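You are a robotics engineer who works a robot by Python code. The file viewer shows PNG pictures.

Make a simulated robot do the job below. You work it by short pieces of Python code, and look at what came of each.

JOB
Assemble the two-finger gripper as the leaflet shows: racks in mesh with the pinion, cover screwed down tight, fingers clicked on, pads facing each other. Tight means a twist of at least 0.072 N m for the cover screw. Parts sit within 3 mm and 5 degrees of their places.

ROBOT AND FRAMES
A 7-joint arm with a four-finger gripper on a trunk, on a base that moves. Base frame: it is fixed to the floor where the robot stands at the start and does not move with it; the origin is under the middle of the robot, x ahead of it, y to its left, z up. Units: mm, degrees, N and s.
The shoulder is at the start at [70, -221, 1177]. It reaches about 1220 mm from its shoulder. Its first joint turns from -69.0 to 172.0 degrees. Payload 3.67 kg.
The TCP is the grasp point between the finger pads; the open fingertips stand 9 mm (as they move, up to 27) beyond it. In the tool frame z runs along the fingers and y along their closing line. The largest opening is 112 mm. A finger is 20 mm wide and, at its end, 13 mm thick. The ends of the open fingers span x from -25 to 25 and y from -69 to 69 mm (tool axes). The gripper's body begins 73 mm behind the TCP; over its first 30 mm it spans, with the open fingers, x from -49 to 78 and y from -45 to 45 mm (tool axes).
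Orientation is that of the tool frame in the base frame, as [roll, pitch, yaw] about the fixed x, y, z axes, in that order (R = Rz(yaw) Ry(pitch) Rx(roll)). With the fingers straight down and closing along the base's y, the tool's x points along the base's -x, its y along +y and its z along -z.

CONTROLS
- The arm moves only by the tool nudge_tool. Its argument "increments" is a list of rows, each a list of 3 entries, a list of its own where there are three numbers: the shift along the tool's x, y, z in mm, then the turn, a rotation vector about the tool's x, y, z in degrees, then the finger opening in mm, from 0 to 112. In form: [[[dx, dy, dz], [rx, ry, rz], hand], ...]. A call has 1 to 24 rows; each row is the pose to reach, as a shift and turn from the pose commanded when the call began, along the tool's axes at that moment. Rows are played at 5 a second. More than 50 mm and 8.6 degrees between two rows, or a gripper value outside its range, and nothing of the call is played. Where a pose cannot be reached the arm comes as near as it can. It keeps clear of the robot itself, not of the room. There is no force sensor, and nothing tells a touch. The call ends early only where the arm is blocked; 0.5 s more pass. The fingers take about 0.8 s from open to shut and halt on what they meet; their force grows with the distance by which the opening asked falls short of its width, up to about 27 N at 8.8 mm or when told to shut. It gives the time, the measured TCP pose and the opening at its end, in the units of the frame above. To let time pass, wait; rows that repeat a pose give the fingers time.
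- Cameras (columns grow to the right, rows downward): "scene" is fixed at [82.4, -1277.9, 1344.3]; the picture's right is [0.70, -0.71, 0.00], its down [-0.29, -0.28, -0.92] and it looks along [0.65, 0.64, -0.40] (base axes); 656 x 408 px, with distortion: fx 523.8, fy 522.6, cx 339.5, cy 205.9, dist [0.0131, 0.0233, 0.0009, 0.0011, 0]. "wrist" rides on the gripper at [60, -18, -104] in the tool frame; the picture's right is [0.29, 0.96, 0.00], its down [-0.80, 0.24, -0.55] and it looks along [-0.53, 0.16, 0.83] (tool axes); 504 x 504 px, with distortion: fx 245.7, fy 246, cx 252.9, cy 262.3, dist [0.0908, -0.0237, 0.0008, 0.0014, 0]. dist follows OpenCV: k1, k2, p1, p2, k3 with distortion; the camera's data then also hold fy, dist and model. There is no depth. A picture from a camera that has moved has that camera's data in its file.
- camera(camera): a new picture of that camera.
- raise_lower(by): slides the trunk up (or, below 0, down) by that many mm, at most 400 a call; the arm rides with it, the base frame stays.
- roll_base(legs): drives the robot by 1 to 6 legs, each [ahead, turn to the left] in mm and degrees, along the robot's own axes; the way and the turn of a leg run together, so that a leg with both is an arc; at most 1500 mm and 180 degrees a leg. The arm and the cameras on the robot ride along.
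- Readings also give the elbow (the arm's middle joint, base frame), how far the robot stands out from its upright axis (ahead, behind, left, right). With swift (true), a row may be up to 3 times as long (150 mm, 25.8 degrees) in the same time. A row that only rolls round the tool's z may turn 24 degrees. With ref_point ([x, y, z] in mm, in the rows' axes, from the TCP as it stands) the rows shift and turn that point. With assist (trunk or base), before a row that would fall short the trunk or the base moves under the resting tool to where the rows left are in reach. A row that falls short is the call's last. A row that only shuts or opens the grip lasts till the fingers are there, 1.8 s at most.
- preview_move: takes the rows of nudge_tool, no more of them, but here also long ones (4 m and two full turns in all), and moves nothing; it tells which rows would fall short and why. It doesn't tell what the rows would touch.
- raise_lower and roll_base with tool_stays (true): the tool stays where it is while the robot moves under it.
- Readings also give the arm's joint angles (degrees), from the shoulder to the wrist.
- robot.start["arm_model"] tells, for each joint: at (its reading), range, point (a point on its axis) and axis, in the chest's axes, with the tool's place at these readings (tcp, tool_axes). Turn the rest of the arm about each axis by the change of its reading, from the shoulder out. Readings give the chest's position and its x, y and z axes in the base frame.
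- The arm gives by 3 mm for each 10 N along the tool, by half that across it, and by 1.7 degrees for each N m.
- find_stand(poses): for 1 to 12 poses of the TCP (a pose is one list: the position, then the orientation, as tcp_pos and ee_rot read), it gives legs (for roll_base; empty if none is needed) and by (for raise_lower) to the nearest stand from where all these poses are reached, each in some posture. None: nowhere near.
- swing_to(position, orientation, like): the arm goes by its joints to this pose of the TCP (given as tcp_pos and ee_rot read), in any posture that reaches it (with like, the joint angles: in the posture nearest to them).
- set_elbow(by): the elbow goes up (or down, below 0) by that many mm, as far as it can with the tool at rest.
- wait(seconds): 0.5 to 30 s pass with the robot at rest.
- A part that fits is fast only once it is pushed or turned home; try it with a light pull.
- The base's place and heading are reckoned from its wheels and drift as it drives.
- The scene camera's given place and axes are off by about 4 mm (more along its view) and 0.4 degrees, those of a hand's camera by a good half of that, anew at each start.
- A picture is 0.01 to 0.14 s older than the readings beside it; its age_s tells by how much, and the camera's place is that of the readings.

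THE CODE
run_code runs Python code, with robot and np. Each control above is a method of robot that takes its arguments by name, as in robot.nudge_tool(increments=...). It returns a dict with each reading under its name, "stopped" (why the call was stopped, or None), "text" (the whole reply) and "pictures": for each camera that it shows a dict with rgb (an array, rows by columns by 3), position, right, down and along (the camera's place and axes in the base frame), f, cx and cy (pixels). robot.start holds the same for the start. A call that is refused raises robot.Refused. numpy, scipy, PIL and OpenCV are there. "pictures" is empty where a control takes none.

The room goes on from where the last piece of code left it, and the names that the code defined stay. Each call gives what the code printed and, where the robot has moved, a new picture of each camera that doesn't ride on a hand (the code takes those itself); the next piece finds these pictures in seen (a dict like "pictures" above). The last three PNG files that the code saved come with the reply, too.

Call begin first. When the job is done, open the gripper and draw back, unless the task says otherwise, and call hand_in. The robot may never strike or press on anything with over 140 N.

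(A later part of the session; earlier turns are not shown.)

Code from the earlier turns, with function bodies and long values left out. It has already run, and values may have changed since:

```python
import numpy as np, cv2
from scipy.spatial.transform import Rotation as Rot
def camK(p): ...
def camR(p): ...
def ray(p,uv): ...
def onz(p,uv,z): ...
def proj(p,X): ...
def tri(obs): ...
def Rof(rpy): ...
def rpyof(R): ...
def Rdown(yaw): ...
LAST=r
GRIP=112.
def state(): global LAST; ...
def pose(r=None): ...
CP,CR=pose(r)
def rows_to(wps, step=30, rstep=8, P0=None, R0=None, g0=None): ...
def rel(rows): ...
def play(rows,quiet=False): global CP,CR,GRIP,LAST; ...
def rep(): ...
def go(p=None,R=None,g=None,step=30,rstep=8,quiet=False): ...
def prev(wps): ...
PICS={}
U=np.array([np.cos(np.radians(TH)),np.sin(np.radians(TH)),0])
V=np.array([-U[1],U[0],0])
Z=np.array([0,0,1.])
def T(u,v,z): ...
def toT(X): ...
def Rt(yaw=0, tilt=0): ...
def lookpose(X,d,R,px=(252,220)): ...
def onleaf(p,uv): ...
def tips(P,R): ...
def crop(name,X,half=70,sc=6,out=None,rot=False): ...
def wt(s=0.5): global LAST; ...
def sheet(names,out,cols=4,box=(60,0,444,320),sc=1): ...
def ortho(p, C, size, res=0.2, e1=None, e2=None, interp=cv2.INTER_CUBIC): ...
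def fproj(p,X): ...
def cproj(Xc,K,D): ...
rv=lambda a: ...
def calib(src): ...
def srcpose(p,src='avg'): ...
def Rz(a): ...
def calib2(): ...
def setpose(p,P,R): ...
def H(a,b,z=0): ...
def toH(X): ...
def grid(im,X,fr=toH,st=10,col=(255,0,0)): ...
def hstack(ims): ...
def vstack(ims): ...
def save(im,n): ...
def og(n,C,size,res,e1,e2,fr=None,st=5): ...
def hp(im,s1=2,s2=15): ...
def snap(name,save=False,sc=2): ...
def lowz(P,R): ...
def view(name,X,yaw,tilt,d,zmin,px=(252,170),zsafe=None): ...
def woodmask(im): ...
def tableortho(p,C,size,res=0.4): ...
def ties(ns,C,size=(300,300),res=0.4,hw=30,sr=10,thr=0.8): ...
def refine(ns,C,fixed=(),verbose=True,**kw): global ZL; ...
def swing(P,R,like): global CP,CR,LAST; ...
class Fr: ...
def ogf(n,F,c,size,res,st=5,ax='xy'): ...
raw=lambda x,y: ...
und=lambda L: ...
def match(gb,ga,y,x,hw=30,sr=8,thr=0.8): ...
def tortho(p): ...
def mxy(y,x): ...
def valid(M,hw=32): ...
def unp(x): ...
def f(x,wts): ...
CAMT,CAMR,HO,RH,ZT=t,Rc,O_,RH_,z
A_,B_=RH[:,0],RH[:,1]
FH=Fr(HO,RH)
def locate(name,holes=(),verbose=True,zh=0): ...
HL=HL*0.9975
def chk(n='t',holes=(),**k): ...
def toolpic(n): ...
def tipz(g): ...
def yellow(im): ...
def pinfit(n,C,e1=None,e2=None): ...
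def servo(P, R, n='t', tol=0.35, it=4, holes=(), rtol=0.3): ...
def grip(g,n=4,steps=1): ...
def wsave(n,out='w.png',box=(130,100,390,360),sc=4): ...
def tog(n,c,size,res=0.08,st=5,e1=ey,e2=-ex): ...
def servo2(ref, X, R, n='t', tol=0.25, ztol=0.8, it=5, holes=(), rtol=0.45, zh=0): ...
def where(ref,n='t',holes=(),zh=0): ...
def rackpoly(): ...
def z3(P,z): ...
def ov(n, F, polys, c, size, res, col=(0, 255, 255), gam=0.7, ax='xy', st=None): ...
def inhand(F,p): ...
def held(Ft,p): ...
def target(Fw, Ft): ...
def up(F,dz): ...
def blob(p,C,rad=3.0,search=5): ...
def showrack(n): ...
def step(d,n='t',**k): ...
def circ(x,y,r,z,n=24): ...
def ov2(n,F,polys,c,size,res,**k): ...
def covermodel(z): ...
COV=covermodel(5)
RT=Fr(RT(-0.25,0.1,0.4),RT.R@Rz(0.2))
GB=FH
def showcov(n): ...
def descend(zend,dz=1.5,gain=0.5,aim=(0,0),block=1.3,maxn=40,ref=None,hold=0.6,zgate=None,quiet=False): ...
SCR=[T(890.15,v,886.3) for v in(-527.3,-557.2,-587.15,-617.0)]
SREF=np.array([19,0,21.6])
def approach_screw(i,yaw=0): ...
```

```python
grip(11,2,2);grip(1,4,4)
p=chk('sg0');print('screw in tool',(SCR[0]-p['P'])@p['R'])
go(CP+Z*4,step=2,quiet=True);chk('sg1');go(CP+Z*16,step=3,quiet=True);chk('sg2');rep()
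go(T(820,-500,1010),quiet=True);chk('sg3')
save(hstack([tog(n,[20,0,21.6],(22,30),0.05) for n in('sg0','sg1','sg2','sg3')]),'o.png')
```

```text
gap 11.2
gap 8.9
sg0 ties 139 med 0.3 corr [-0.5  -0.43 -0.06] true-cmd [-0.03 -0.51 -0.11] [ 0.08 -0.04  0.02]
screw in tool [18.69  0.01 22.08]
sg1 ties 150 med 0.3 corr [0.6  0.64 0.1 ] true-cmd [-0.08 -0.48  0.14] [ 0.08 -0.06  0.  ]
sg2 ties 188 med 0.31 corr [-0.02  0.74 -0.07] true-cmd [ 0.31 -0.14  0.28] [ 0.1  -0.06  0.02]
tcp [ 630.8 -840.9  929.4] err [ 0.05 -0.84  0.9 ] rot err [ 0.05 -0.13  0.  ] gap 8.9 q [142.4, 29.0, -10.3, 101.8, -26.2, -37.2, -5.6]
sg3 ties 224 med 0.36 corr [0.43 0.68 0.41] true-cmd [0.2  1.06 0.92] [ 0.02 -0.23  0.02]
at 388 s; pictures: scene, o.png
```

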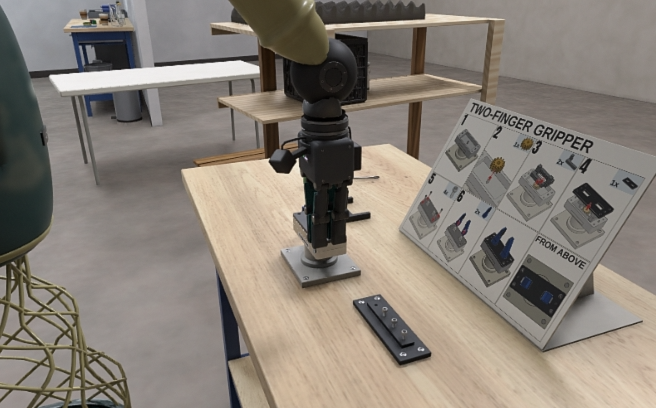

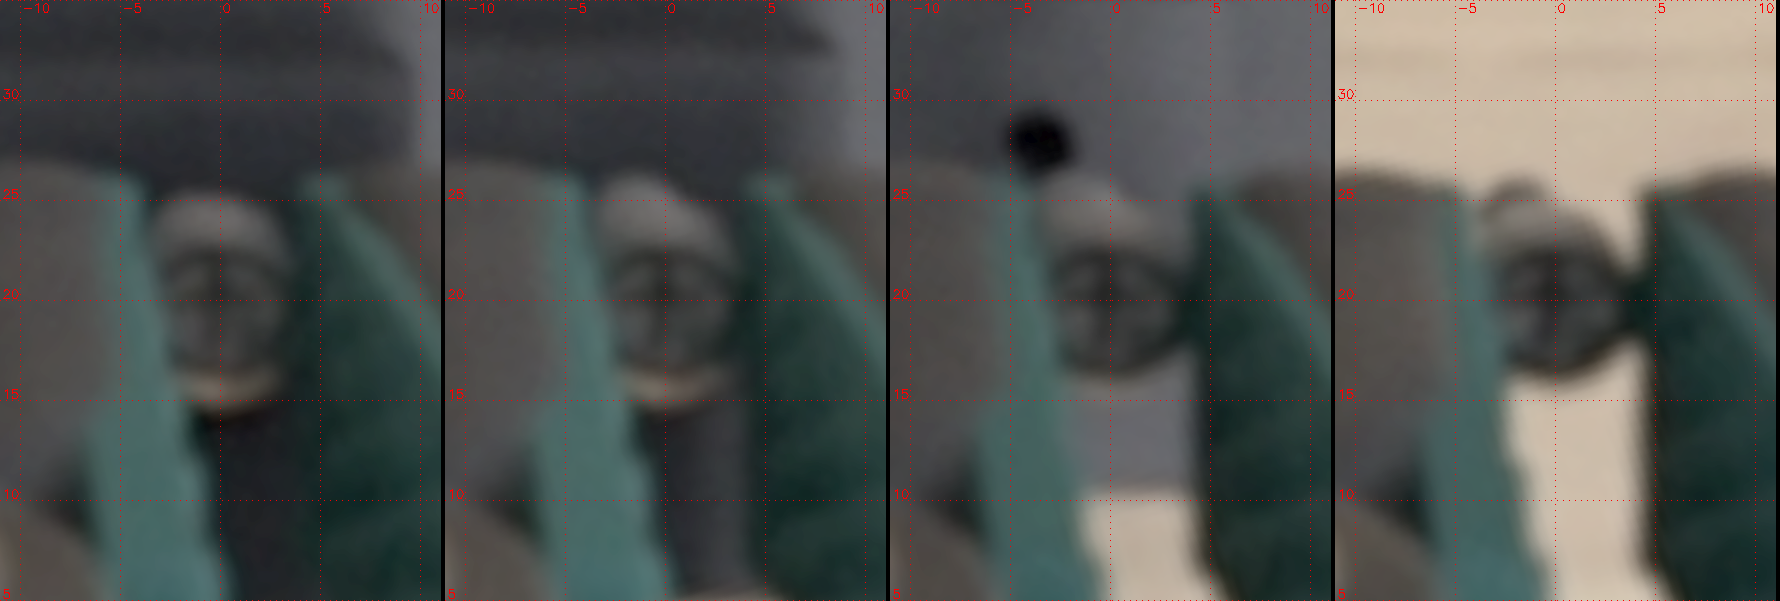

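```python
HOLES={k:Fr(FH(HL[k]+[0.05,0.1,0]),RH) for k in range(4)}   # 0:(-,-) 1:(+,-) 2:(-,+) 3:(+,+)
def to_hole(k,yaw,ref):
    global GB,RT
    GB=HOLES[k];R=Rt(yaw,0);RT=Fr(ref,R.T@RH)
    P=GB(0,0,45)-R@ref
    go(np.r_[CP[:2],1015],quiet=True);go(np.r_[P[:2],1015],R,quiet=True);go(P,quiet=True)
    servo2(ref,GB(0,0,34),R,tol=0.6,rtol=0.25,it=3)
    go(CP-Z*7,step=3,quiet=True);servo2(ref,GB(0,0,26.5),R,tol=0.35,it=3);rep()
SR=np.array([19.3,0,22.0])
to_hole(1,35,SR);a=tog('t',[20,0,21.6],(30,36),0.05)
descend(9,dz=1.3,gain=0.4,zgate=22.9,hold=0.4,block=1.2,maxn=20)
save(hstack([a,tog('t',[20,0,21.6],(30,36),0.05)]),'o.png')
```

```text
servo 3 left [0.39 0.4  0.68] [-0.24  0.13  0.05]
servo 2 left [-0.03  0.06  0.38] [-0.22  0.09  0.06]
tcp [ 668.4 -715.3  984.3] err [ 0.95 -0.38 -0.7 ] rot err [ 0.12 -0.02  0.04] gap 8.9 q [148.4, 26.6, -0.2, 111.0, -35.7, -40.2, -21.3]
true [-0.68 -0.34 24.69] cmd [-0.81 -0.32 25.12] rot [ 0.24 -0.11 -0.06] 8.9
true [-0.11  0.12 25.22] cmd [-0.54 -0.19 25.12] rot [ 0.22 -0.12 -0.06] 8.9
true [-0.89  0.07 23.9 ] cmd [-0.49 -0.23 23.82] rot [ 0.21 -0.12 -0.05] 8.9
true [-0.91  0.09 23.88] cmd [-0.14 -0.26 23.82] rot [ 0.21 -0.12 -0.06] 8.9
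true [-0.13  0.8  23.79] cmd [ 0.23 -0.3  23.82] rot [ 0.2  -0.11 -0.06] 8.9
true [-0.07  0.74 23.79] cmd [ 0.28 -0.62 23.82] rot [ 0.21 -0.11 -0.06] 8.9
true [ 0.09  0.36 23.39] cmd [ 0.31 -0.91 23.82] rot [ 0.22 -0.12 -0.06] 8.9
true [ 0.37 -0.21 21.86] cmd [ 0.27 -1.06 22.52] rot [ 0.23 -0.1  -0.05] 8.9
true [ 1.04  0.17 20.36] cmd [ 0.12 -0.97 21.22] rot [ 0.2  -0.1  -0.05] 8.9
true [ 0.33 -0.11 19.81] cmd [-0.29 -1.04 19.92] rot [ 0.23 -0.13 -0.06] 8.9
true [-0.28 -0.49 17.99] cmd [-0.42 -1.   18.62] rot [ 0.23 -0.14 -0.06] 8.9
true [ 0.13 -1.03 16.23] cmd [-0.31 -0.8  17.32] rot [ 0.22 -0.11 -0.06] 8.9
true [-0.27 -0.29 15.81] cmd [-0.36 -0.39 16.02] rot [ 0.23 -0.13 -0.06] 8.9
true [-0.17 -0.49 13.89] cmd [-0.26 -0.27 14.72] rot [ 0.22 -0.05 -0.06] 8.9
true [-0.2  -0.51 13.9 ] cmd [-0.19 -0.07 13.42] rot [ 0.24 -0.1  -0.09] 8.9
true [-0.19 -0.47 13.88] cmd [-0.11  0.13 12.12] rot [ 0.11 -0.04 -0.07] 8.9
blocked at [-0.19 -0.47 13.88]
at 402 s; pictures: scene, o.png
```

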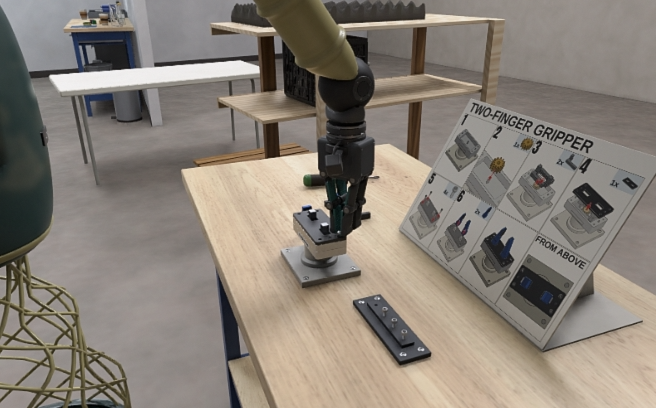

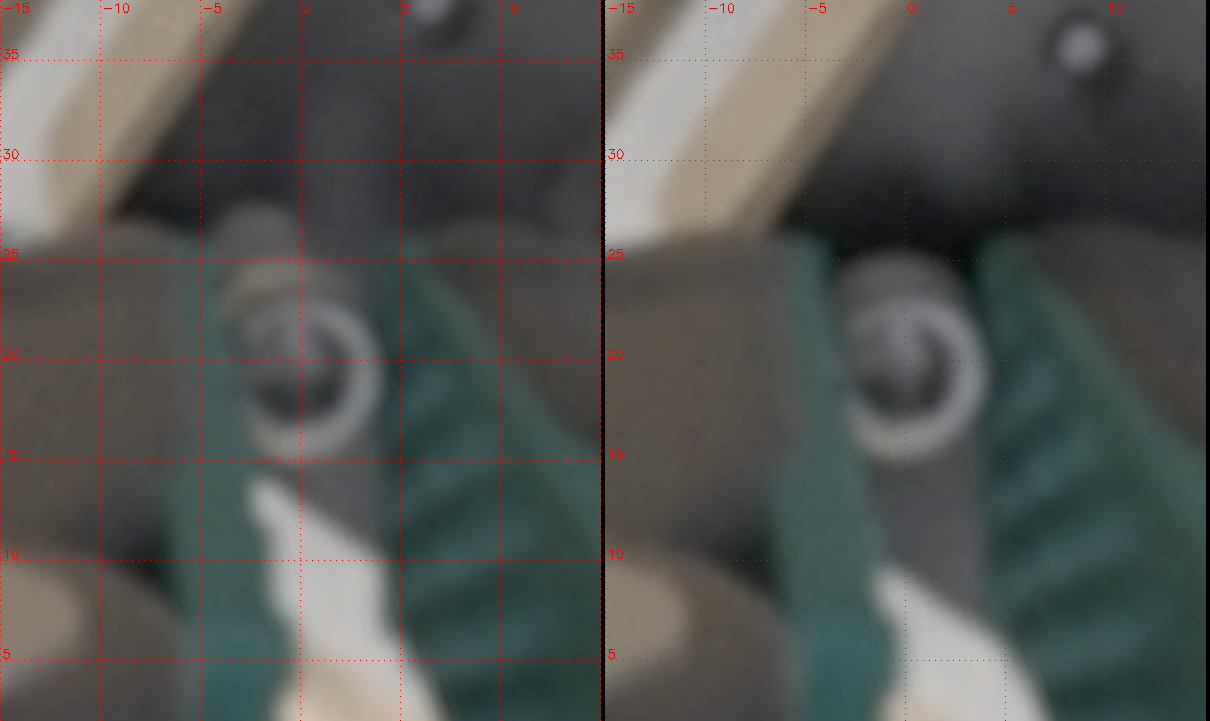

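```python
def turn(dyaw,ref,dxyz=(0,0,0),rstep=8,g=None):
    n=max(1,int(np.ceil(abs(dyaw)/rstep)));X=CP+CR@ref;rows=[]
    for i in range(1,n+1):
        R=Rz(dyaw*i/n)@CR;rows.append((X+np.array(dxyz)*i/n-R@ref,R,GRIP if g is None else g))
    return play(rows,True)
def yawnow(): d=toT(-CR[:,0]);return np.degrees(np.arctan2(d[1],d[0]))
def st(ref,n='t'):
    p=chk(n,verbose=False);a=GB.inv(p['P']+p['R']@ref);c=GB.inv(CP+CR@ref)
    print('yaw %.0f'%yawnow(),'true',a,'cmd',c,'rot',np.degrees(toT(Rot.from_matrix(p['R']@CR.T).as_rotvec())),'gap',p['gap'],'q7',LAST['joint angles'][6]);return a,c
SR=np.array([19.0,-0.15,22.0]);ims=[]
go(CP+Z*0.5,quiet=True);st(SR)
for i in range(4):
    turn(-40,SR,(0,0,-0.1));st(SR);ims.append(tog('t',[20,0,21.6],(22,26),0.05))
save(hstack(ims),'o.png')
```

```text
yaw 35 true [ 0.17 -0.43 13.86] cmd [ 0.22  0.18 12.62] rot [-0.13  0.12 -0.  ] gap 8.9 q7 -21.2
yaw -5 true [ 0.1  -0.51 13.73] cmd [ 0.22  0.18 12.52] rot [0.14 0.28 0.12] gap 8.9 q7 5.8
yaw -45 true [ 0.11 -0.78 13.67] cmd [ 0.22  0.18 12.42] rot [0.09 0.15 0.25] gap 8.9 q7 30.8
yaw -85 true [-0.13 -0.66 13.43] cmd [ 0.22  0.18 12.32] rot [-0.05 -0.17  0.18] gap 8.9 q7 56.2
yaw -125 true [-0.29 -0.46 13.19] cmd [ 0.22  0.18 12.22] rot [ 0.06 -0.26  0.06] gap 8.9 q7 81.8
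at 407 s; pictures: scene, o.png
```

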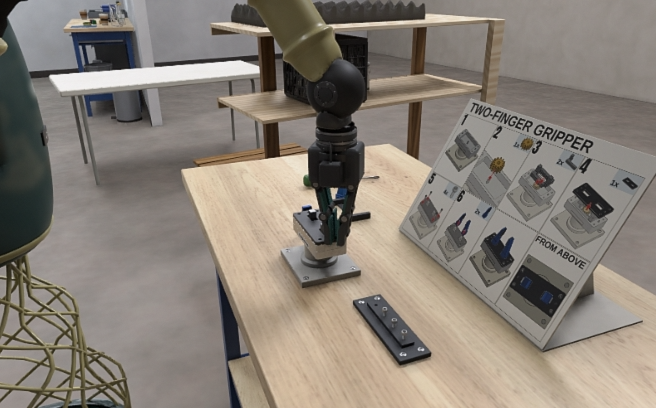

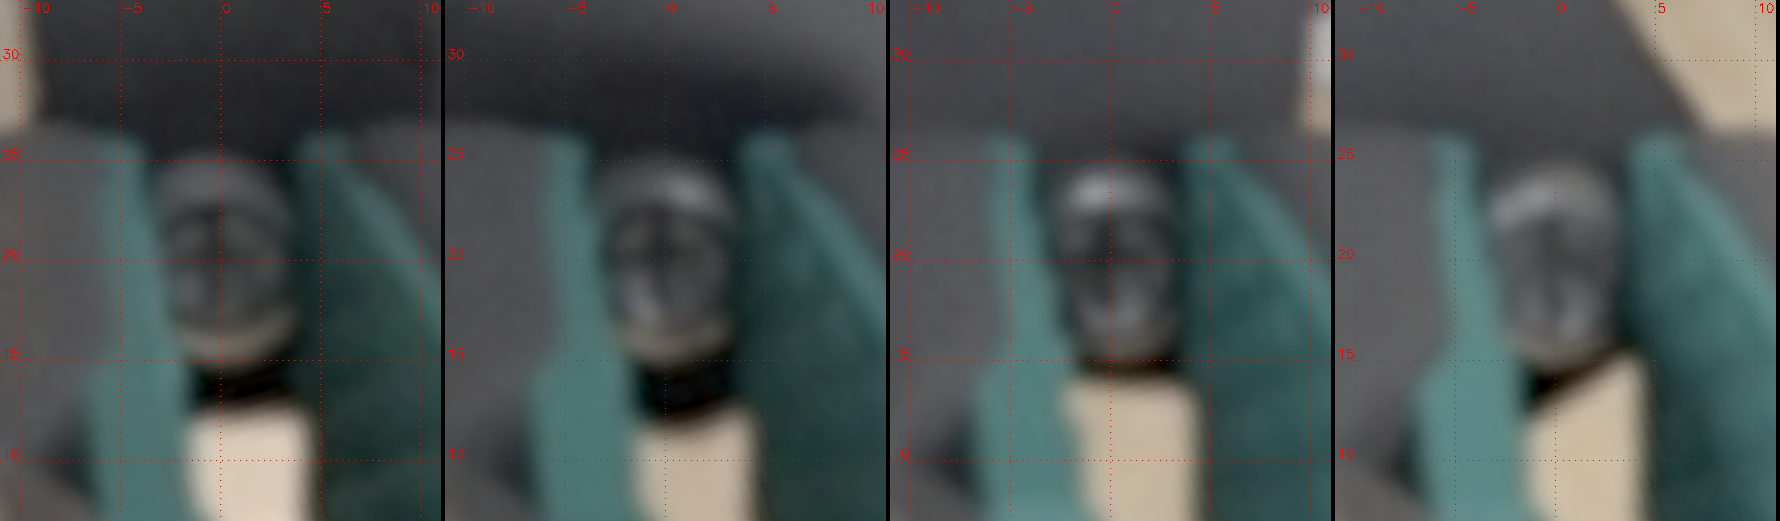

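```python
go(CP+Z*2.6,step=1,quiet=True);st(SR);go(CP-Z*1.8,step=1,quiet=True);st(SR)
```

```text
yaw -125 true [-0.23 -0.38 13.2 ] cmd [ 0.22  0.18 14.82] rot [-0.07 -0.04 -0.17] gap 8.9 q7 82.0
yaw -125 true [-0.2  -0.31 13.21] cmd [ 0.22  0.18 13.02] rot [-0.09 -0.03 -0.12] gap 8.9 q7 81.9
at 408 s; pictures: scene
```

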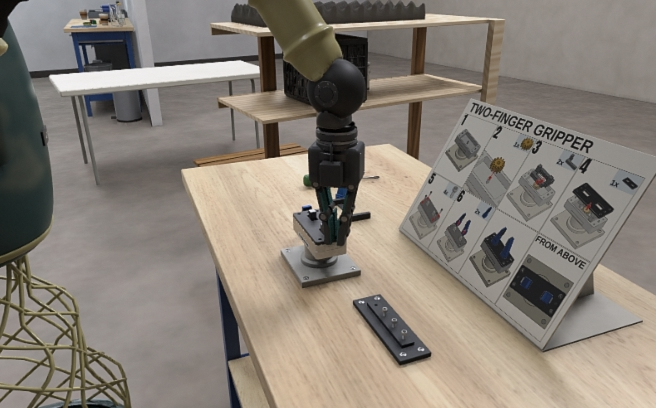

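```python
SR=np.array([19.0,-0.1,21.8]);AX=np.array([-0.05,-0.4])
def stroke(y0,y1,zh,sink=0.65,nseg=2,show=None,g=0,push=0.3):
    # open, go back to y0 round the screw, regrip with the head top at zh, turn to y1
    grip(13.5,2,2)
    d=(y0-yawnow())%360
    if d>300:d-=360
    X=CP+CR@SR;turn(d,SR,(0,0,GB(0,0,zh+0.6)[2]-X[2]))
    for i in range(4):
        p=chk('t',verbose=False);e=GB(AX[0],AX[1],zh)-(p['P']+p['R']@SR)
        if np.linalg.norm(e[:2])<0.5 and abs(e[2])<0.45 or i==3:break
        go(CP+e*0.7,quiet=True)
    grip(g,3,3)
    a0,c0=st(SR);ims=[]
    if show:ims.append(tog('t',[20,0,21.6],(22,26),0.06))
    for i in range(nseg):
        a,c=(a0,c0) if i==0 else (a,c)
        turn((y1-y0)/nseg,SR,(0,0,(a[2]-sink/nseg-push)-c[2]));a,c=st(SR)
        if show:ims.append(tog('t',[20,0,21.6],(22,26),0.06))
    print('   sank %.2f -> head top at %.2f'%(a0[2]-a[2],zh-(a0[2]-a[2])))
    if show:show.append(hstack(ims))
    return zh-(a0[2]-a[2])
zh=13.2;shw=[np.zeros((1,1,3),np.uint8)]
for k in range(2): zh=stroke(35,-125,zh,show=shw,nseg=3)
save(vstack(shw),'o.png')
```

```text
gap 13.1
gap 8.9
yaw 35 true [ 0.06 -0.48 13.08] cmd [-0.55 -1.14 13.21] rot [0.07 0.25 0.16] gap 8.9 q7 -21.6
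yaw -18 true [-0.09 -0.47 13.14] cmd [-0.55 -1.14 12.57] rot [ 0.22 -0.1  -0.25] gap 8.9 q7 14.4
yaw -72 true [-0.16 -0.6  12.98] cmd [-0.55 -1.14 12.62] rot [ 0.41 -0.04 -0.17] gap 8.9 q7 47.8
yaw -125 true [-0.25 -0.47 12.8 ] cmd [-0.55 -1.14 12.47] rot [ 0.18 -0.27 -0.05] gap 8.9 q7 81.6
   sank 0.28 -> head top at 12.92
gap 13.7
gap 9.0
yaw 35 true [-0.6  -0.87 12.66] cmd [-1.14 -1.17 13.76] rot [-0.28 -0.17 -0.02] gap 9.0 q7 -20.9
yaw -18 true [-0.73 -0.33 12.72] cmd [-1.14 -1.17 12.14] rot [ 0.26  0.17 -0.02] gap 9.0 q7 14.4
yaw -72 true [-0.38  0.01 12.64] cmd [-1.14 -1.17 12.21] rot [ 0.1   0.02 -0.08] gap 8.7 q7 47.5
yaw -125 true [-0.07 -0.17 12.54] cmd [-1.14 -1.17 12.12] rot [-0.01 -0.27  0.01] gap 8.7 q7 82.5
   sank 0.12 -> head top at 12.80
at 436 s; pictures: scene, o.png
```

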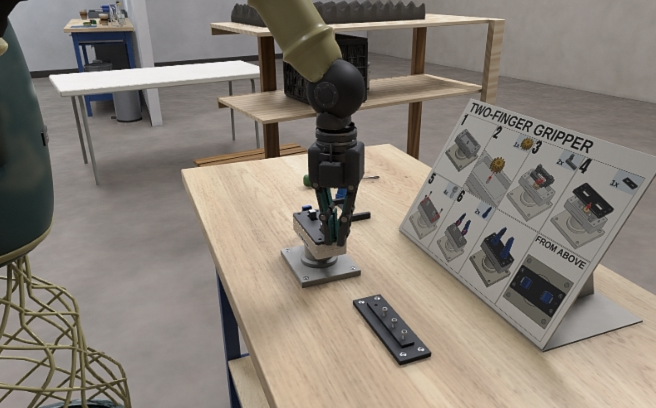

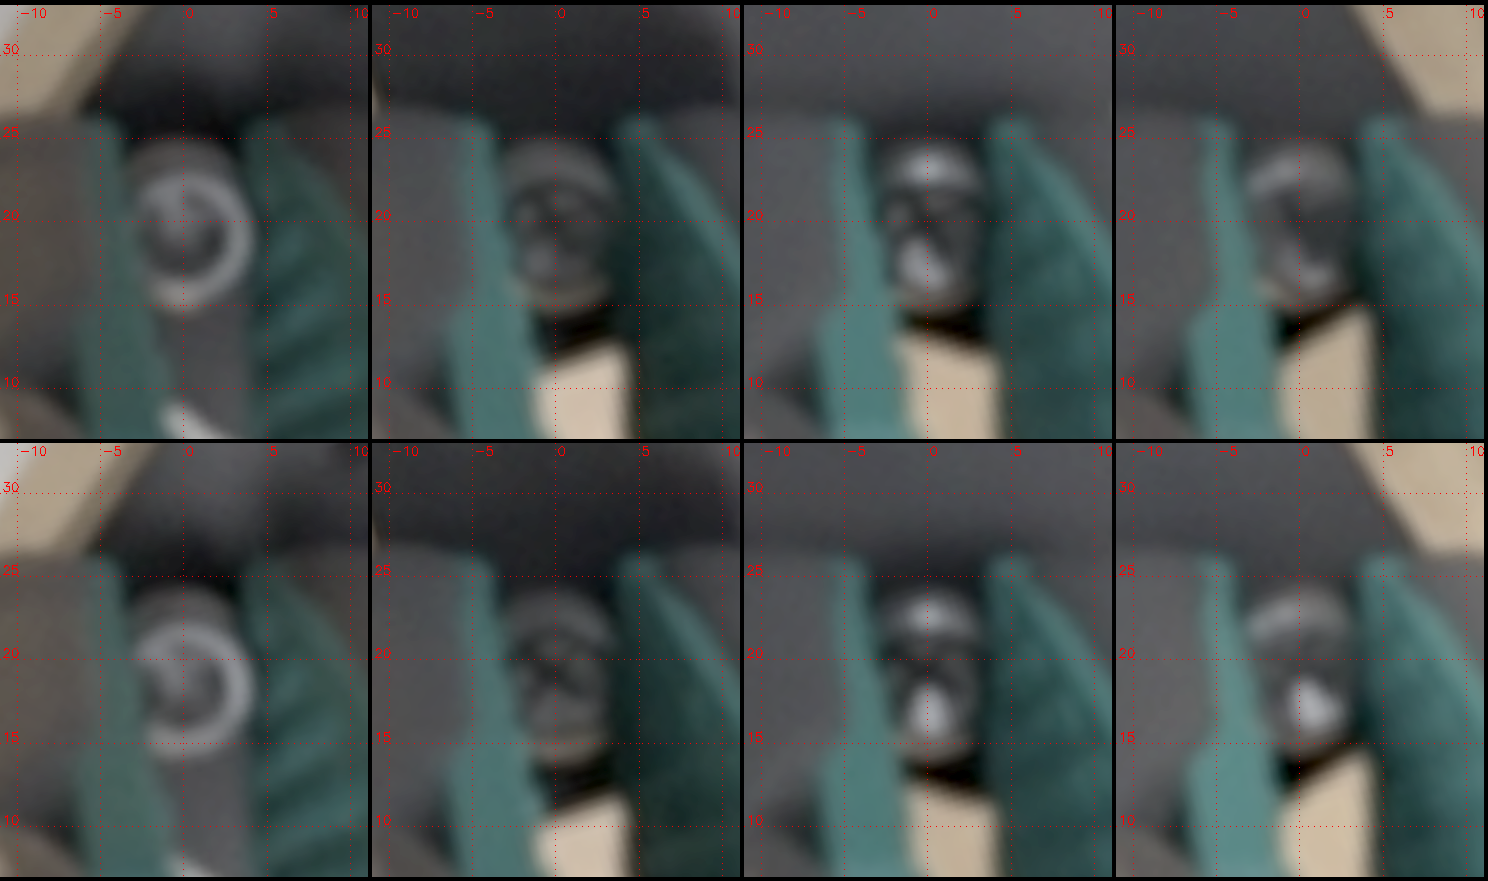

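```python
grip(14,2,2);go(CP+Z*40,step=10,quiet=True);go(None,Rt(-30,0),quiet=True);go(None,Rt(70,0),60,quiet=True)
view('m0',FH(0,-56,8),70,45,140,985,px=(252,190));locate('m0')
save(hstack([og('m0',FH(0,-55.8,10),(64,26),0.05,A_,-Z,FH.inv,st=2)]),'o.png');wsave('m0',box=(150,100,350,280),sc=5)
```

```text
gap 14.0
m0 [ 855.1  -411.65 1009.75] [162.1, 72.9, 5.1, 113.7, -35.6, -45.4, -69.4]
m0 ties 158 med 0.39 corr [ 0.35 -0.5  -0.24] true-cmd [-0.06  2.06 -0.46] [ 0.19  0.03 -0.08]
at 448 s; pictures: scene, o.png, w.png
```

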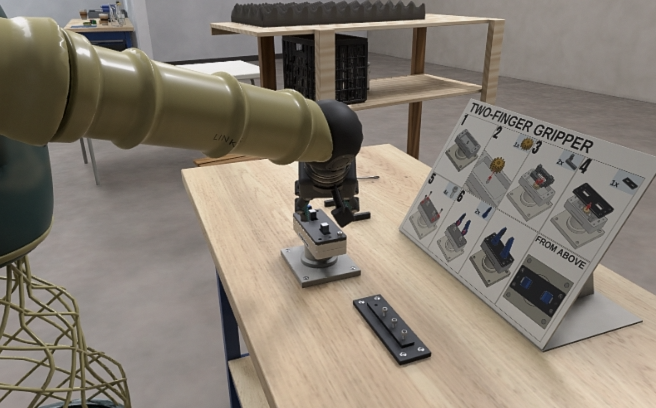

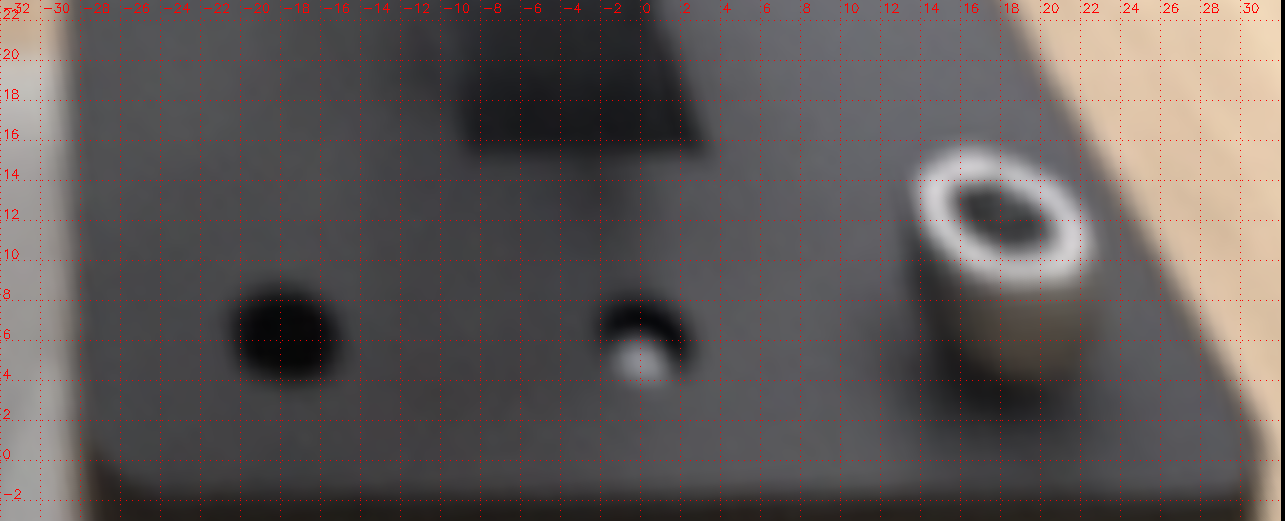

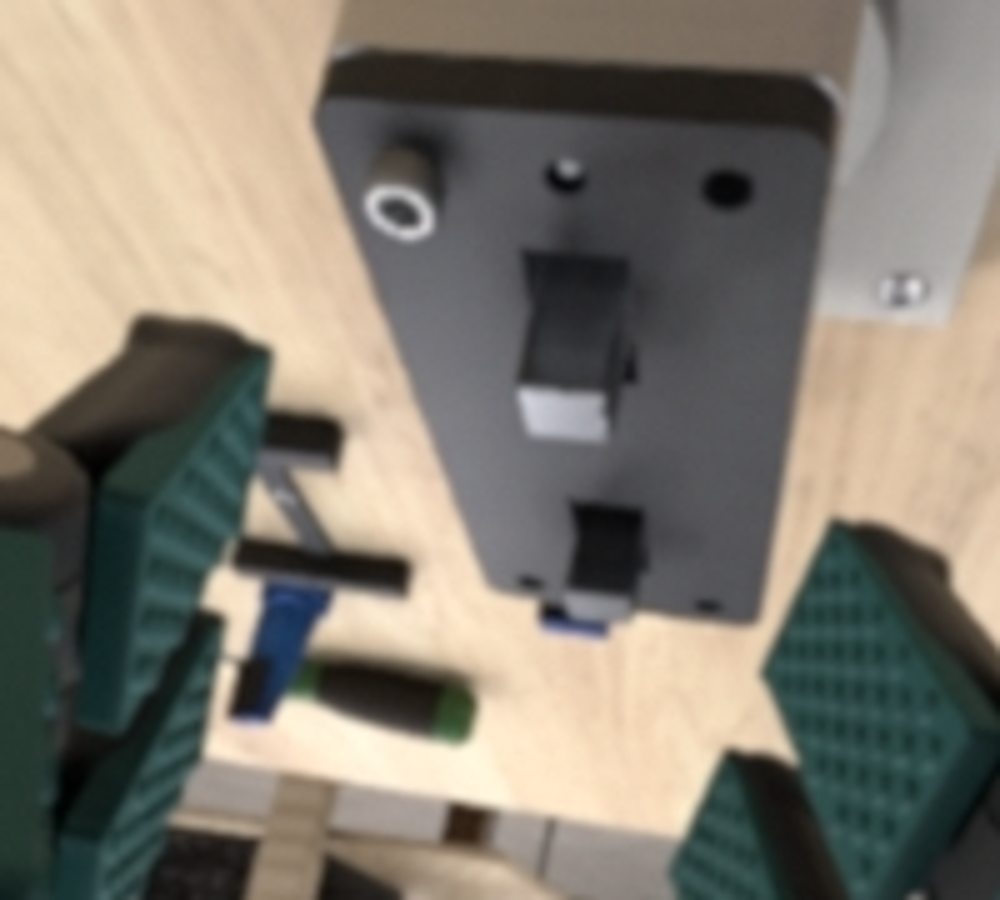

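```python
go(CP+Z*15,Rt(35,0),13.5,quiet=True)
def over_screw(k,yaw,zh):
    global GB
    GB=HOLES[k];R=Rt(yaw,0);go(GB(AX[0],AX[1],zh+22)-R@SR,R,13.5,quiet=True)
    servo2(SR,GB(AX[0],AX[1],zh+14),R,tol=0.7,rtol=0.25,it=2);go(CP-Z*13.5,step=4,quiet=True)
def headpic(n,zh,res=0.05,size=14):
    im,X=ortho(PICS[n],GB(AX[0],AX[1],zh),(size,size),res,-V,-U);return (255*(im/255.)**0.6).astype(np.uint8)
def stroke(y0,y1,zh,zend=None,nseg=2,g=0,push=0.3,verbose=True):
    zend=zh-0.36*(y0-y1)/160 if zend is None else zend
    if GRIP<13:grip(13.5,2,2)
    d=(y0-yawnow())%360
    if d>300:d-=360
    X=CP+CR@SR;turn(d,SR,(0,0,GB(0,0,zh+0.2)[2]-X[2]))
    for i in range(4):
        p=chk('t',verbose=False);e=GB(AX[0],AX[1],zh)-(p['P']+p['R']@SR)
        if np.linalg.norm(e[:2])<0.75 and abs(e[2])<0.5 or i==3:break
        go(CP+e*0.6,quiet=True)
    ims=[headpic('t',zh)]
    grip_q(g);L=[]
    p=chk('t',verbose=False);a=GB.inv(p['P']+p['R']@SR);a0=a
    # relax the command toward the screw's axis so that little side force stays
    X=CP+CR@SR;dxy=(GB(AX[0],AX[1],0)-X)*0.6;dxy[2]=0
    for i in range(nseg):
        c=GB.inv(CP+CR@SR);zt=a0[2]+(zend-zh)*(i+1)/nseg-push
        turn((y1-y0)/nseg,SR,dxy*(i==0)+Z*(zt-c[2]));p=chk('t',verbose=False);a=GB.inv(p['P']+p['R']@SR)
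        L.append('z %.2f lag %.2f gap %.1f'%(a[2],np.degrees(Rot.from_matrix(p['R']@CR.T).as_rotvec()[2]),p['gap']))
    ims.append(headpic('t',zend))
    if verbose:print('start',a0,'|',' | '.join(L),'| end',a[:2],'q7',LAST['joint angles'][6])
    return vstack(ims)
def grip_q(g): play([(CP,CR,10.5),(CP,CR,(10.5+g)/2)]+[(CP,CR,g)]*3,True)
zh=12.2;over_screw(1,35,zh);ims=[]
for k in range(6):
    zn=max(zh-0.36,11.0);ims.append(stroke(35,-125,zh,zn));zh=zn
save(hstack(ims),'o.png')
```

```text
servo 2 left [-0.61  0.12 -0.75] [0.06 0.02 0.02]
start [ 0.65 -0.03 11.86] | z 12.04 lag -0.01 gap 9.0 | z 11.81 lag -0.26 gap 9.0 | end [-0.43 -0.72] q7 80.3
gap 13.0
start [-0.26 -0.7  11.15] | z 11.44 lag -0.17 gap 9.1 | z 11.12 lag -0.03 gap 9.1 | end [-0.13 -0.36] q7 81.1
gap 13.2
start [ 0.17 -0.38 11.37] | z 11.74 lag -0.18 gap 8.7 | z 11.20 lag -0.32 gap 8.7 | end [-0.19 -0.47] q7 81.1
gap 12.9
start [-0.02 -0.48 10.71] | z 10.77 lag 0.04 gap 8.8 | z 10.52 lag -0.23 gap 8.8 | end [-0.02 -0.11] q7 81.3
gap 13.2
start [-0.09 -0.58 10.96] | z 11.11 lag -0.01 gap 8.8 | z 10.85 lag -0.08 gap 8.8 | end [ 0.08 -0.02] q7 81.6
gap 13.3
start [ 0.16 -0.31 10.78] | z 10.86 lag 0.15 gap 8.7 | z 10.51 lag -0.12 gap 8.7 | end [0.3  0.33] q7 81.5
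at 550 s; pictures: scene, o.png
```

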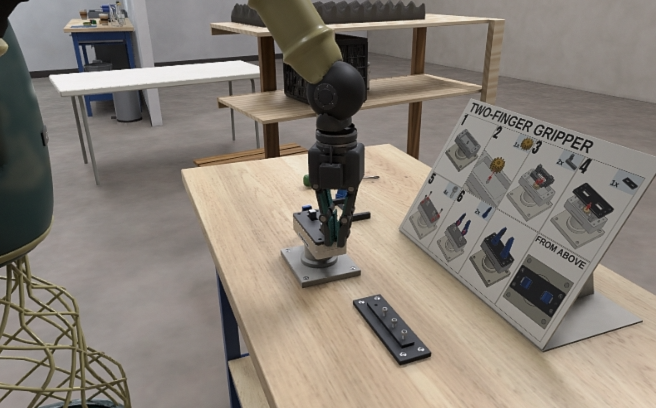

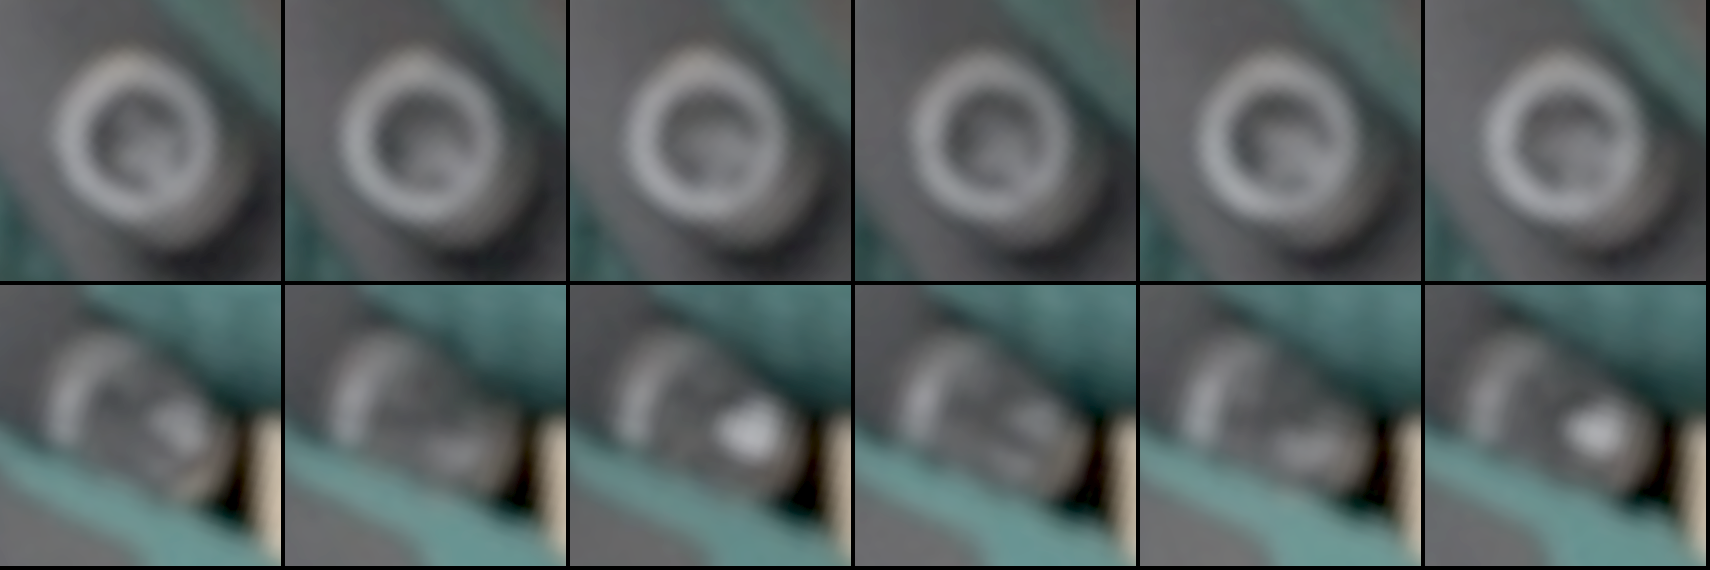

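```python
def side(n,end,yaw=70):
    if GRIP<13:grip(14,2,2)
    go(np.r_[CP[:2],max(CP[2],1012)],step=12,quiet=True)
    y=-end*yaw;y0=yawnow()
    if abs(y-y0)>120:go(None,Rt((y+y0)/2,0),quiet=True)
    go(None,Rt(y,0),60,quiet=True)
    view(n,FH(0,end*56,8),y,45,140,985,px=(252,190));locate(n)
    return og(n,FH(0,end*55.8,10),(64,26),0.05,-end*A_,-Z,FH.inv,st=2)
b=side('m1',-1);save(vstack([og('m0',FH(0,-55.8,10),(64,26),0.05,A_,-Z,FH.inv,st=2),b]),'o.png')
```

```text
gap 14.7
m1 [ 855.1  -411.65 1009.75] [162.2, 72.9, 4.9, 113.7, -35.7, -45.4, -69.6]
m1 ties 158 med 0.41 corr [0.06 0.21 0.21] true-cmd [ 0.05  1.17 -0.12] [ 0.07 -0.1   0.01]
at 562 s; pictures: scene, o.png
```

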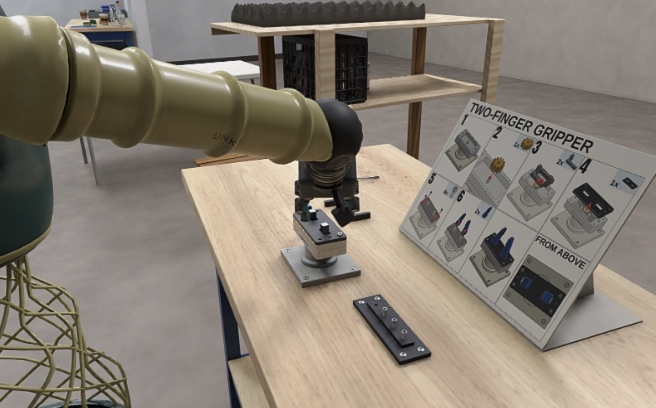

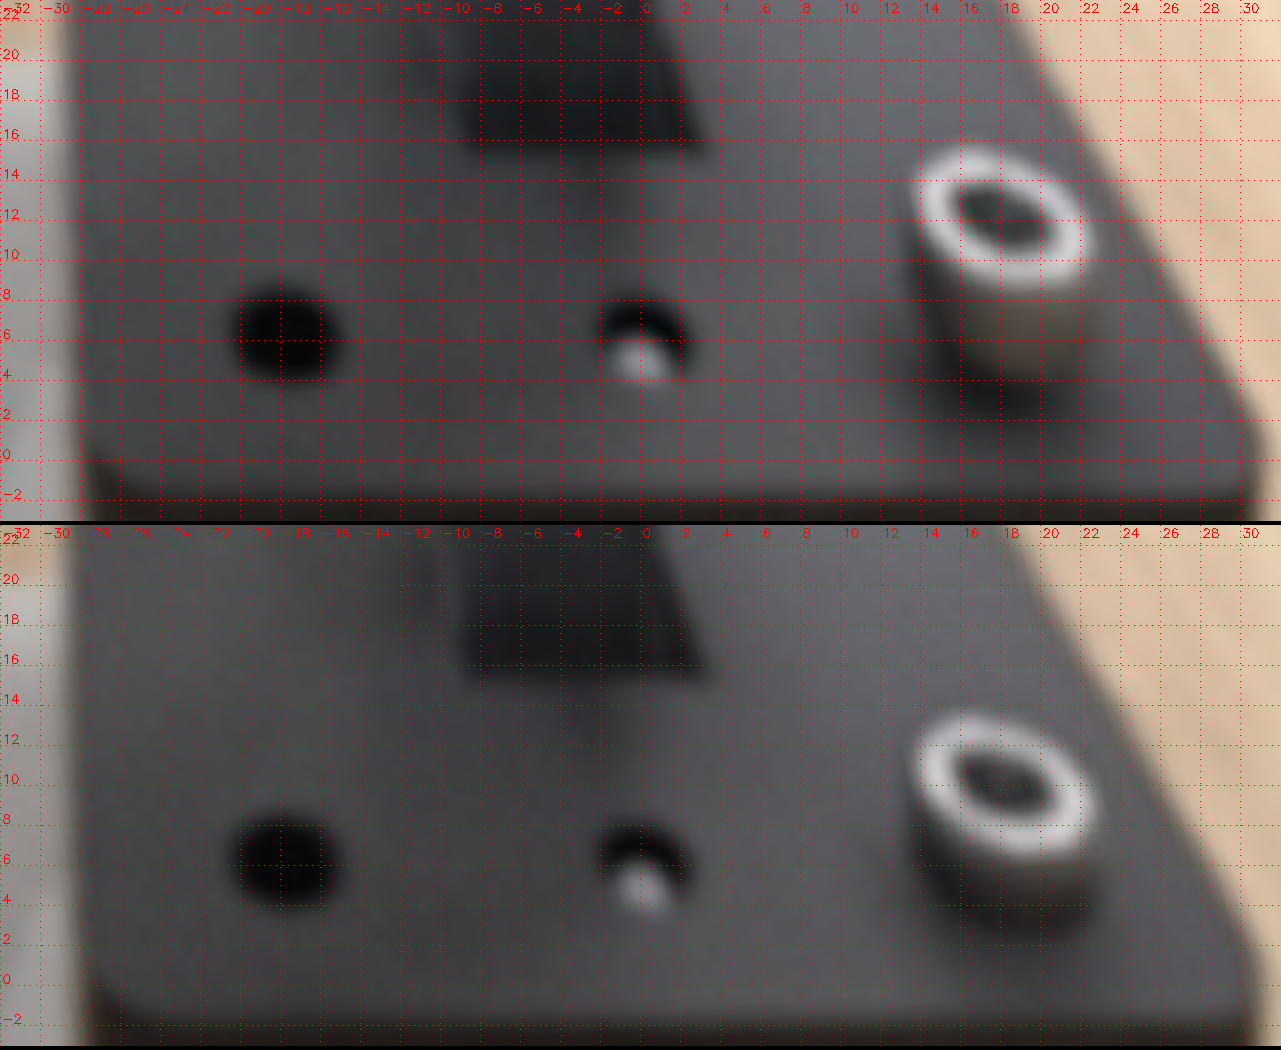

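```python
go(CP+Z*15,Rt(25,0),13.5,quiet=True)
zh=10.7;over_screw(1,25,zh);ims=[]
for k in range(4):
    ims.append(stroke(25,-125,zh,zh,nseg=3,push=0.15))
save(hstack(ims),'o.png')
```

```text
servo 2 left [ 0.    0.55 -0.06] [ 0.09  0.09 -0.1 ]
start [-0.37 -0.69 10.48] | z 10.52 lag 0.02 gap 8.8 | z 10.52 lag 0.11 gap 8.8 | z 10.43 lag 0.16 gap 9.0 | end [-0.44 -0.9 ] q7 79.2
gap 12.8
start [-0.08 -0.52 10.43] | z 10.57 lag 0.15 gap 9.1 | z 10.59 lag -0.10 gap 9.1 | z 10.51 lag -0.11 gap 9.1 | end [-0.04 -0.16] q7 78.8
gap 13.2
start [-0.01 -0.44 10.56] | z 10.68 lag -0.18 gap 8.7 | z 10.63 lag 0.21 gap 9.3 | z 10.46 lag -0.12 gap 8.8 | end [-0.03 -0.13] q7 79.0
gap 13.1
start [-0.24 -0.63 10.53] | z 10.62 lag 0.20 gap 8.6 | z 10.49 lag 0.02 gap 9.2 | z 10.51 lag -0.12 gap 8.8 | end [-0.41 -0.75] q7 79.1
at 630 s; pictures: scene, o.png
```

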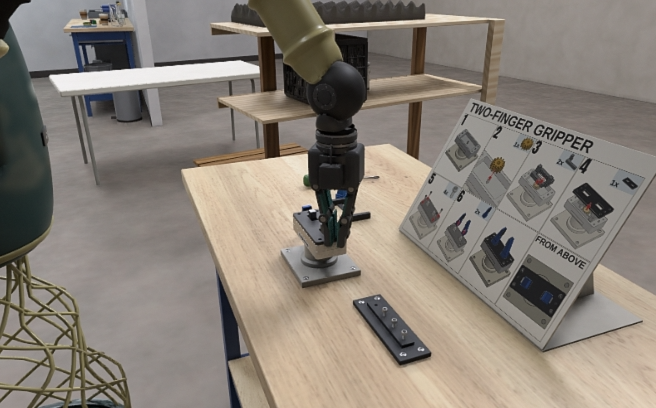

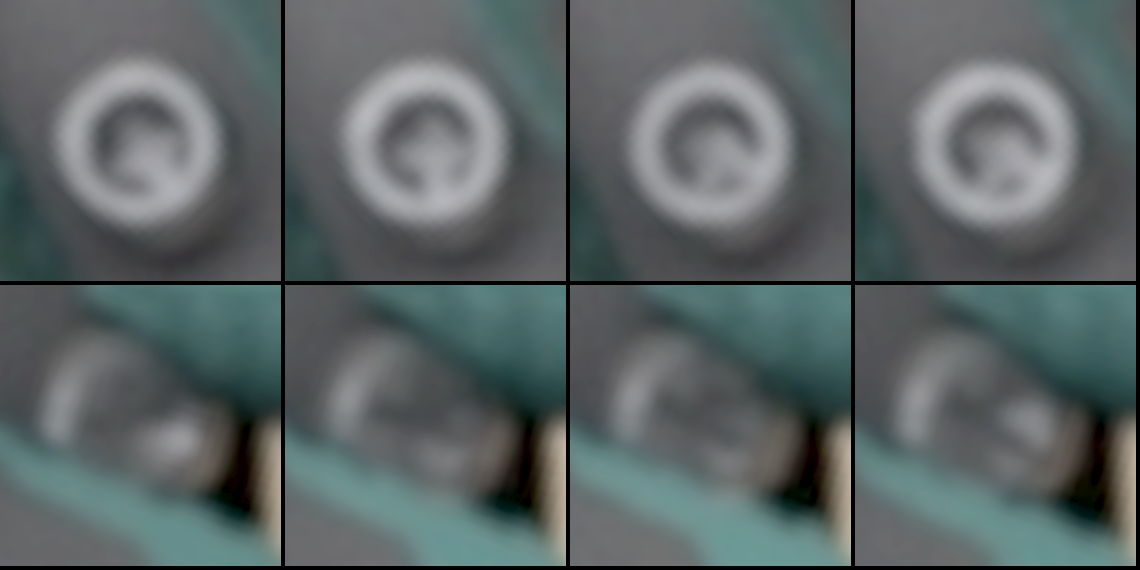

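```python
a0,c0=st(SR);C0=CP.copy()
for dz in [2,3.5,5,6,7]:
    go(C0+Z*dz,step=1,quiet=True);a,c=st(SR);print('   pull about %.0f N, risen %.2f'%((c[2]-a[2])/0.3,a[2]-a0[2]))
    if a[2]-a0[2]>1.0:break
go(C0+Z*max(0,a[2]-a0[2]-0.3),step=2,quiet=True);st(SR)
```

```text
yaw -125 true [-0.41 -0.73 10.52] cmd [-0.06 -0.43 10.38] rot [ 0.14 -0.19 -0.12] gap 8.8 q7 79.1
yaw -125 true [-0.34 -0.73 10.54] cmd [-0.06 -0.43 12.38] rot [ 0.15 -0.03 -0.13] gap 8.8 q7 79.2
   pull about 6 N, risen 0.02
yaw -125 true [-0.28 -0.56 10.93] cmd [-0.06 -0.43 13.88] rot [ 0.05  0.09 -0.05] gap 8.8 q7 79.2
   pull about 10 N, risen 0.42
yaw -125 true [ 0.53  0.35 14.82] cmd [-0.06 -0.43 15.38] rot [-0.06  0.08 -0.  ] gap 0.0 q7 79.4
   pull about 2 N, risen 4.30
yaw -125 true [ 0.27  0.03 13.56] cmd [-0.06 -0.43 14.38] rot [-0.05  0.08 -0.  ] gap 0.0 q7 79.3
at 633 s; pictures: scene
```

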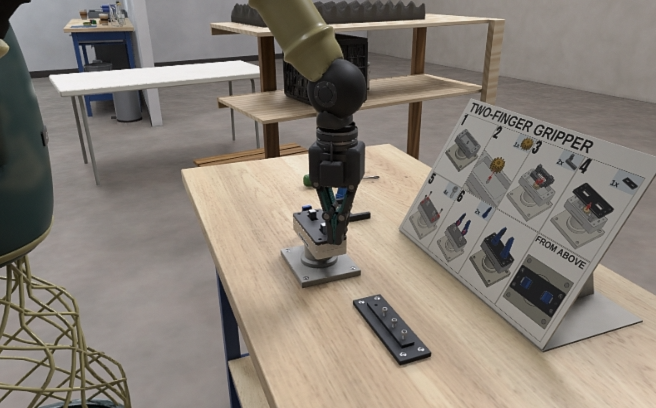

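```python
go(CP+Z*4,quiet=True);grip(14,2,2)
turn(80,SR)
R15=np.array([15,-0.1,21.8])
servo2(R15,GB(AX[0],AX[1],16),CR,tol=0.6,it=2);go(CP-Z*5.3,step=2,quiet=True);servo2(R15,GB(AX[0],AX[1],10.5),CR,tol=0.6,ztol=0.4,it=3)
def tstate():
    p=chk('t',verbose=False);return (p['P']-CP)@CR,np.degrees(Rot.from_matrix(CR.T@p['R']).as_rotvec()),(GB(AX[0],AX[1],10.3)-p['P'])@p['R'],p['gap']
def slide(seq):
    C0=CP.copy()
    for d in seq:
        go(C0+CR@np.array(d,float),step=1,quiet=True);e,r_,s_,g=tstate();print(d,'true-cmd',e,'rot',r_,'screw in tool',s_,g)
seq=[(x,0,0) for x in (0,1.5,3,4.5,6,3,0,-1.5,-3,-4.5,-6,-3,0)]
print('open');slide(seq[:1]+seq[2:5:2]+seq[6:11:2]+seq[-1:])
grip_q(0);print('shut');slide(seq)
```

```text
gap 14.2
servo 1 left [ 0.29  0.34 -0.74] [-0.12 -0.18  0.09]
servo 3 left [ 0.28 -0.07 -0.5 ] [-0.13 -0.27  0.11]
open
(0, 0, 0) true-cmd [-1.03 -0.29 -0.92] rot [0.12 0.3  0.09] screw in tool [14.77 -0.11 22.5 ] 14.1
(3, 0, 0) true-cmd [-1.09 -0.42 -0.97] rot [0.06 0.23 0.1 ] screw in tool [11.85 -0.   22.51] 14.1
(6, 0, 0) true-cmd [-1.33  0.31 -1.  ] rot [0.07 0.19 0.05] screw in tool [ 9.11 -0.71 22.52] 14.1
(0, 0, 0) true-cmd [ 0.94  0.35 -0.96] rot [0.08 0.43 0.07] screw in tool [12.75 -0.75 22.55] 14.5
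(-3, 0, 0) true-cmd [ 0.33  0.41 -0.9 ] rot [0.04 0.47 0.09] screw in tool [16.35 -0.84 22.53] 14.5
(-6, 0, 0) true-cmd [ 0.32  0.42 -0.88] rot [0.07 0.46 0.09] screw in tool [19.36 -0.85 22.53] 14.0
(0, 0, 0) true-cmd [-2.18  0.24 -0.96] rot [0.08 0.21 0.09] screw in tool [15.96 -0.66 22.52] 14.0
shut
(0, 0, 0) true-cmd [-1.43 -0.38 -0.46] rot [0.11 0.25 0.04] screw in tool [15.19 -0.01 22.02] 8.8
(1.5, 0, 0) true-cmd [-2.84 -0.4  -0.5 ] rot [0.12 0.12 0.03] screw in tool [15.16  0.01 22.03] 8.8
(3, 0, 0) true-cmd [-4.13 -0.36 -0.58] rot [ 0.14 -0.22  0.03] screw in tool [15.07 -0.02 22.02] 8.8
(4.5, 0, 0) true-cmd [-3.96 -0.41 -0.65] rot [ 0.1  -0.24  0.04] screw in tool [13.41  0.02 22.09] 8.8
(6, 0, 0) true-cmd [-3.5  -0.37 -0.61] rot [ 0.1  -0.22  0.04] screw in tool [11.44 -0.02 22.06] 8.8
(3, 0, 0) true-cmd [-0.39 -0.42 -0.54] rot [ 0.12 -0.07  0.02] screw in tool [11.28  0.04 22.03] 8.8
(0, 0, 0) true-cmd [ 2.48 -0.39 -0.47] rot [0.14 0.25 0.01] screw in tool [11.29  0.01 22.01] 8.8
(-1.5, 0, 0) true-cmd [ 3.79 -0.43 -0.45] rot [ 0.11  0.5  -0.03] screw in tool [11.37  0.06 22.04] 8.8
(-3, 0, 0) true-cmd [ 2.71 -0.4  -0.45] rot [ 0.04  0.57 -0.07] screw in tool [13.93  0.01 22.09] 8.8
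(-4.5, 0, 0) true-cmd [ 3.06 -0.38 -0.46] rot [ 0.1   0.51 -0.06] screw in tool [15.11  0.01 22.09] 8.8
(-6, 0, 0) true-cmd [ 2.97 -0.35 -0.43] rot [ 0.09  0.56 -0.06] screw in tool [16.67 -0.02 22.09] 8.8
(-3, 0, 0) true-cmd [-0.24 -0.36 -0.44] rot [ 0.1   0.38 -0.04] screw in tool [16.95 -0.01 22.05] 8.8
(0, 0, 0) true-cmd [-3.03 -0.41 -0.55] rot [ 0.08 -0.08 -0.  ] screw in tool [16.93  0.02 22.02] 8.8
at 661 s; pictures: scene
```

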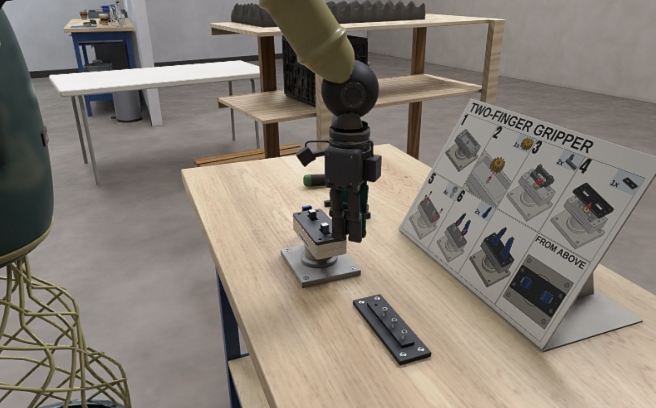

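```python
print('y preload 2.5');slide([(0,2.5,0),(3,2.5,0),(5,2.5,0),(6.5,2.5,0),(3,2.5,0),(-1,2.5,0),(-3,2.5,0),(-4.5,2.5,0),(-6,2.5,0),(-2,2.5,0),(-2,0,0)])
```

```text
y preload 2.5
(0, 2.5, 0) true-cmd [-3.   -2.81 -0.55] rot [ 0.23 -0.14 -0.  ] screw in tool [16.91 -0.02 22.  ] 8.8
(3, 2.5, 0) true-cmd [-2.67 -2.7  -0.69] rot [ 0.32 -0.18 -0.09] screw in tool [13.6  -0.08 22.15] 8.8
(5, 2.5, 0) true-cmd [-3.   -2.68 -0.66] rot [ 0.37 -0.14 -0.04] screw in tool [11.91 -0.09 22.12] 8.8
(6.5, 2.5, 0) true-cmd [-3.74 -2.72 -0.67] rot [ 0.35 -0.18 -0.04] screw in tool [11.16 -0.06 22.13] 8.8
(3, 2.5, 0) true-cmd [ 0.14 -2.72 -0.56] rot [ 0.38  0.03 -0.04] screw in tool [10.71 -0.05 22.06] 8.8
(-1, 2.5, 0) true-cmd [ 3.87 -2.71 -0.49] rot [ 0.38  0.5  -0.1 ] screw in tool [10.8  -0.05 22.08] 8.8
(-3, 2.5, 0) true-cmd [ 2.36 -2.64 -0.52] rot [ 0.35  0.59 -0.13] screw in tool [14.27 -0.12 22.17] 8.8
(-4.5, 2.5, 0) true-cmd [ 2.   -2.66 -0.52] rot [ 0.34  0.48 -0.13] screw in tool [16.17 -0.09 22.16] 8.8
(-6, 2.5, 0) true-cmd [ 1.84 -2.63 -0.53] rot [ 0.38  0.47 -0.15] screw in tool [17.83 -0.1  22.17] 8.8
(-2, 2.5, 0) true-cmd [-2.17 -2.69 -0.57] rot [ 0.38  0.11 -0.15] screw in tool [17.99 -0.04 22.1 ] 8.8
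(-2, 0, 0) true-cmd [-2.12 -0.31 -0.57] rot [ 0.26 -0.03 -0.13] screw in tool [17.99  0.02 22.05] 8.8
at 670 s; pictures: scene
```

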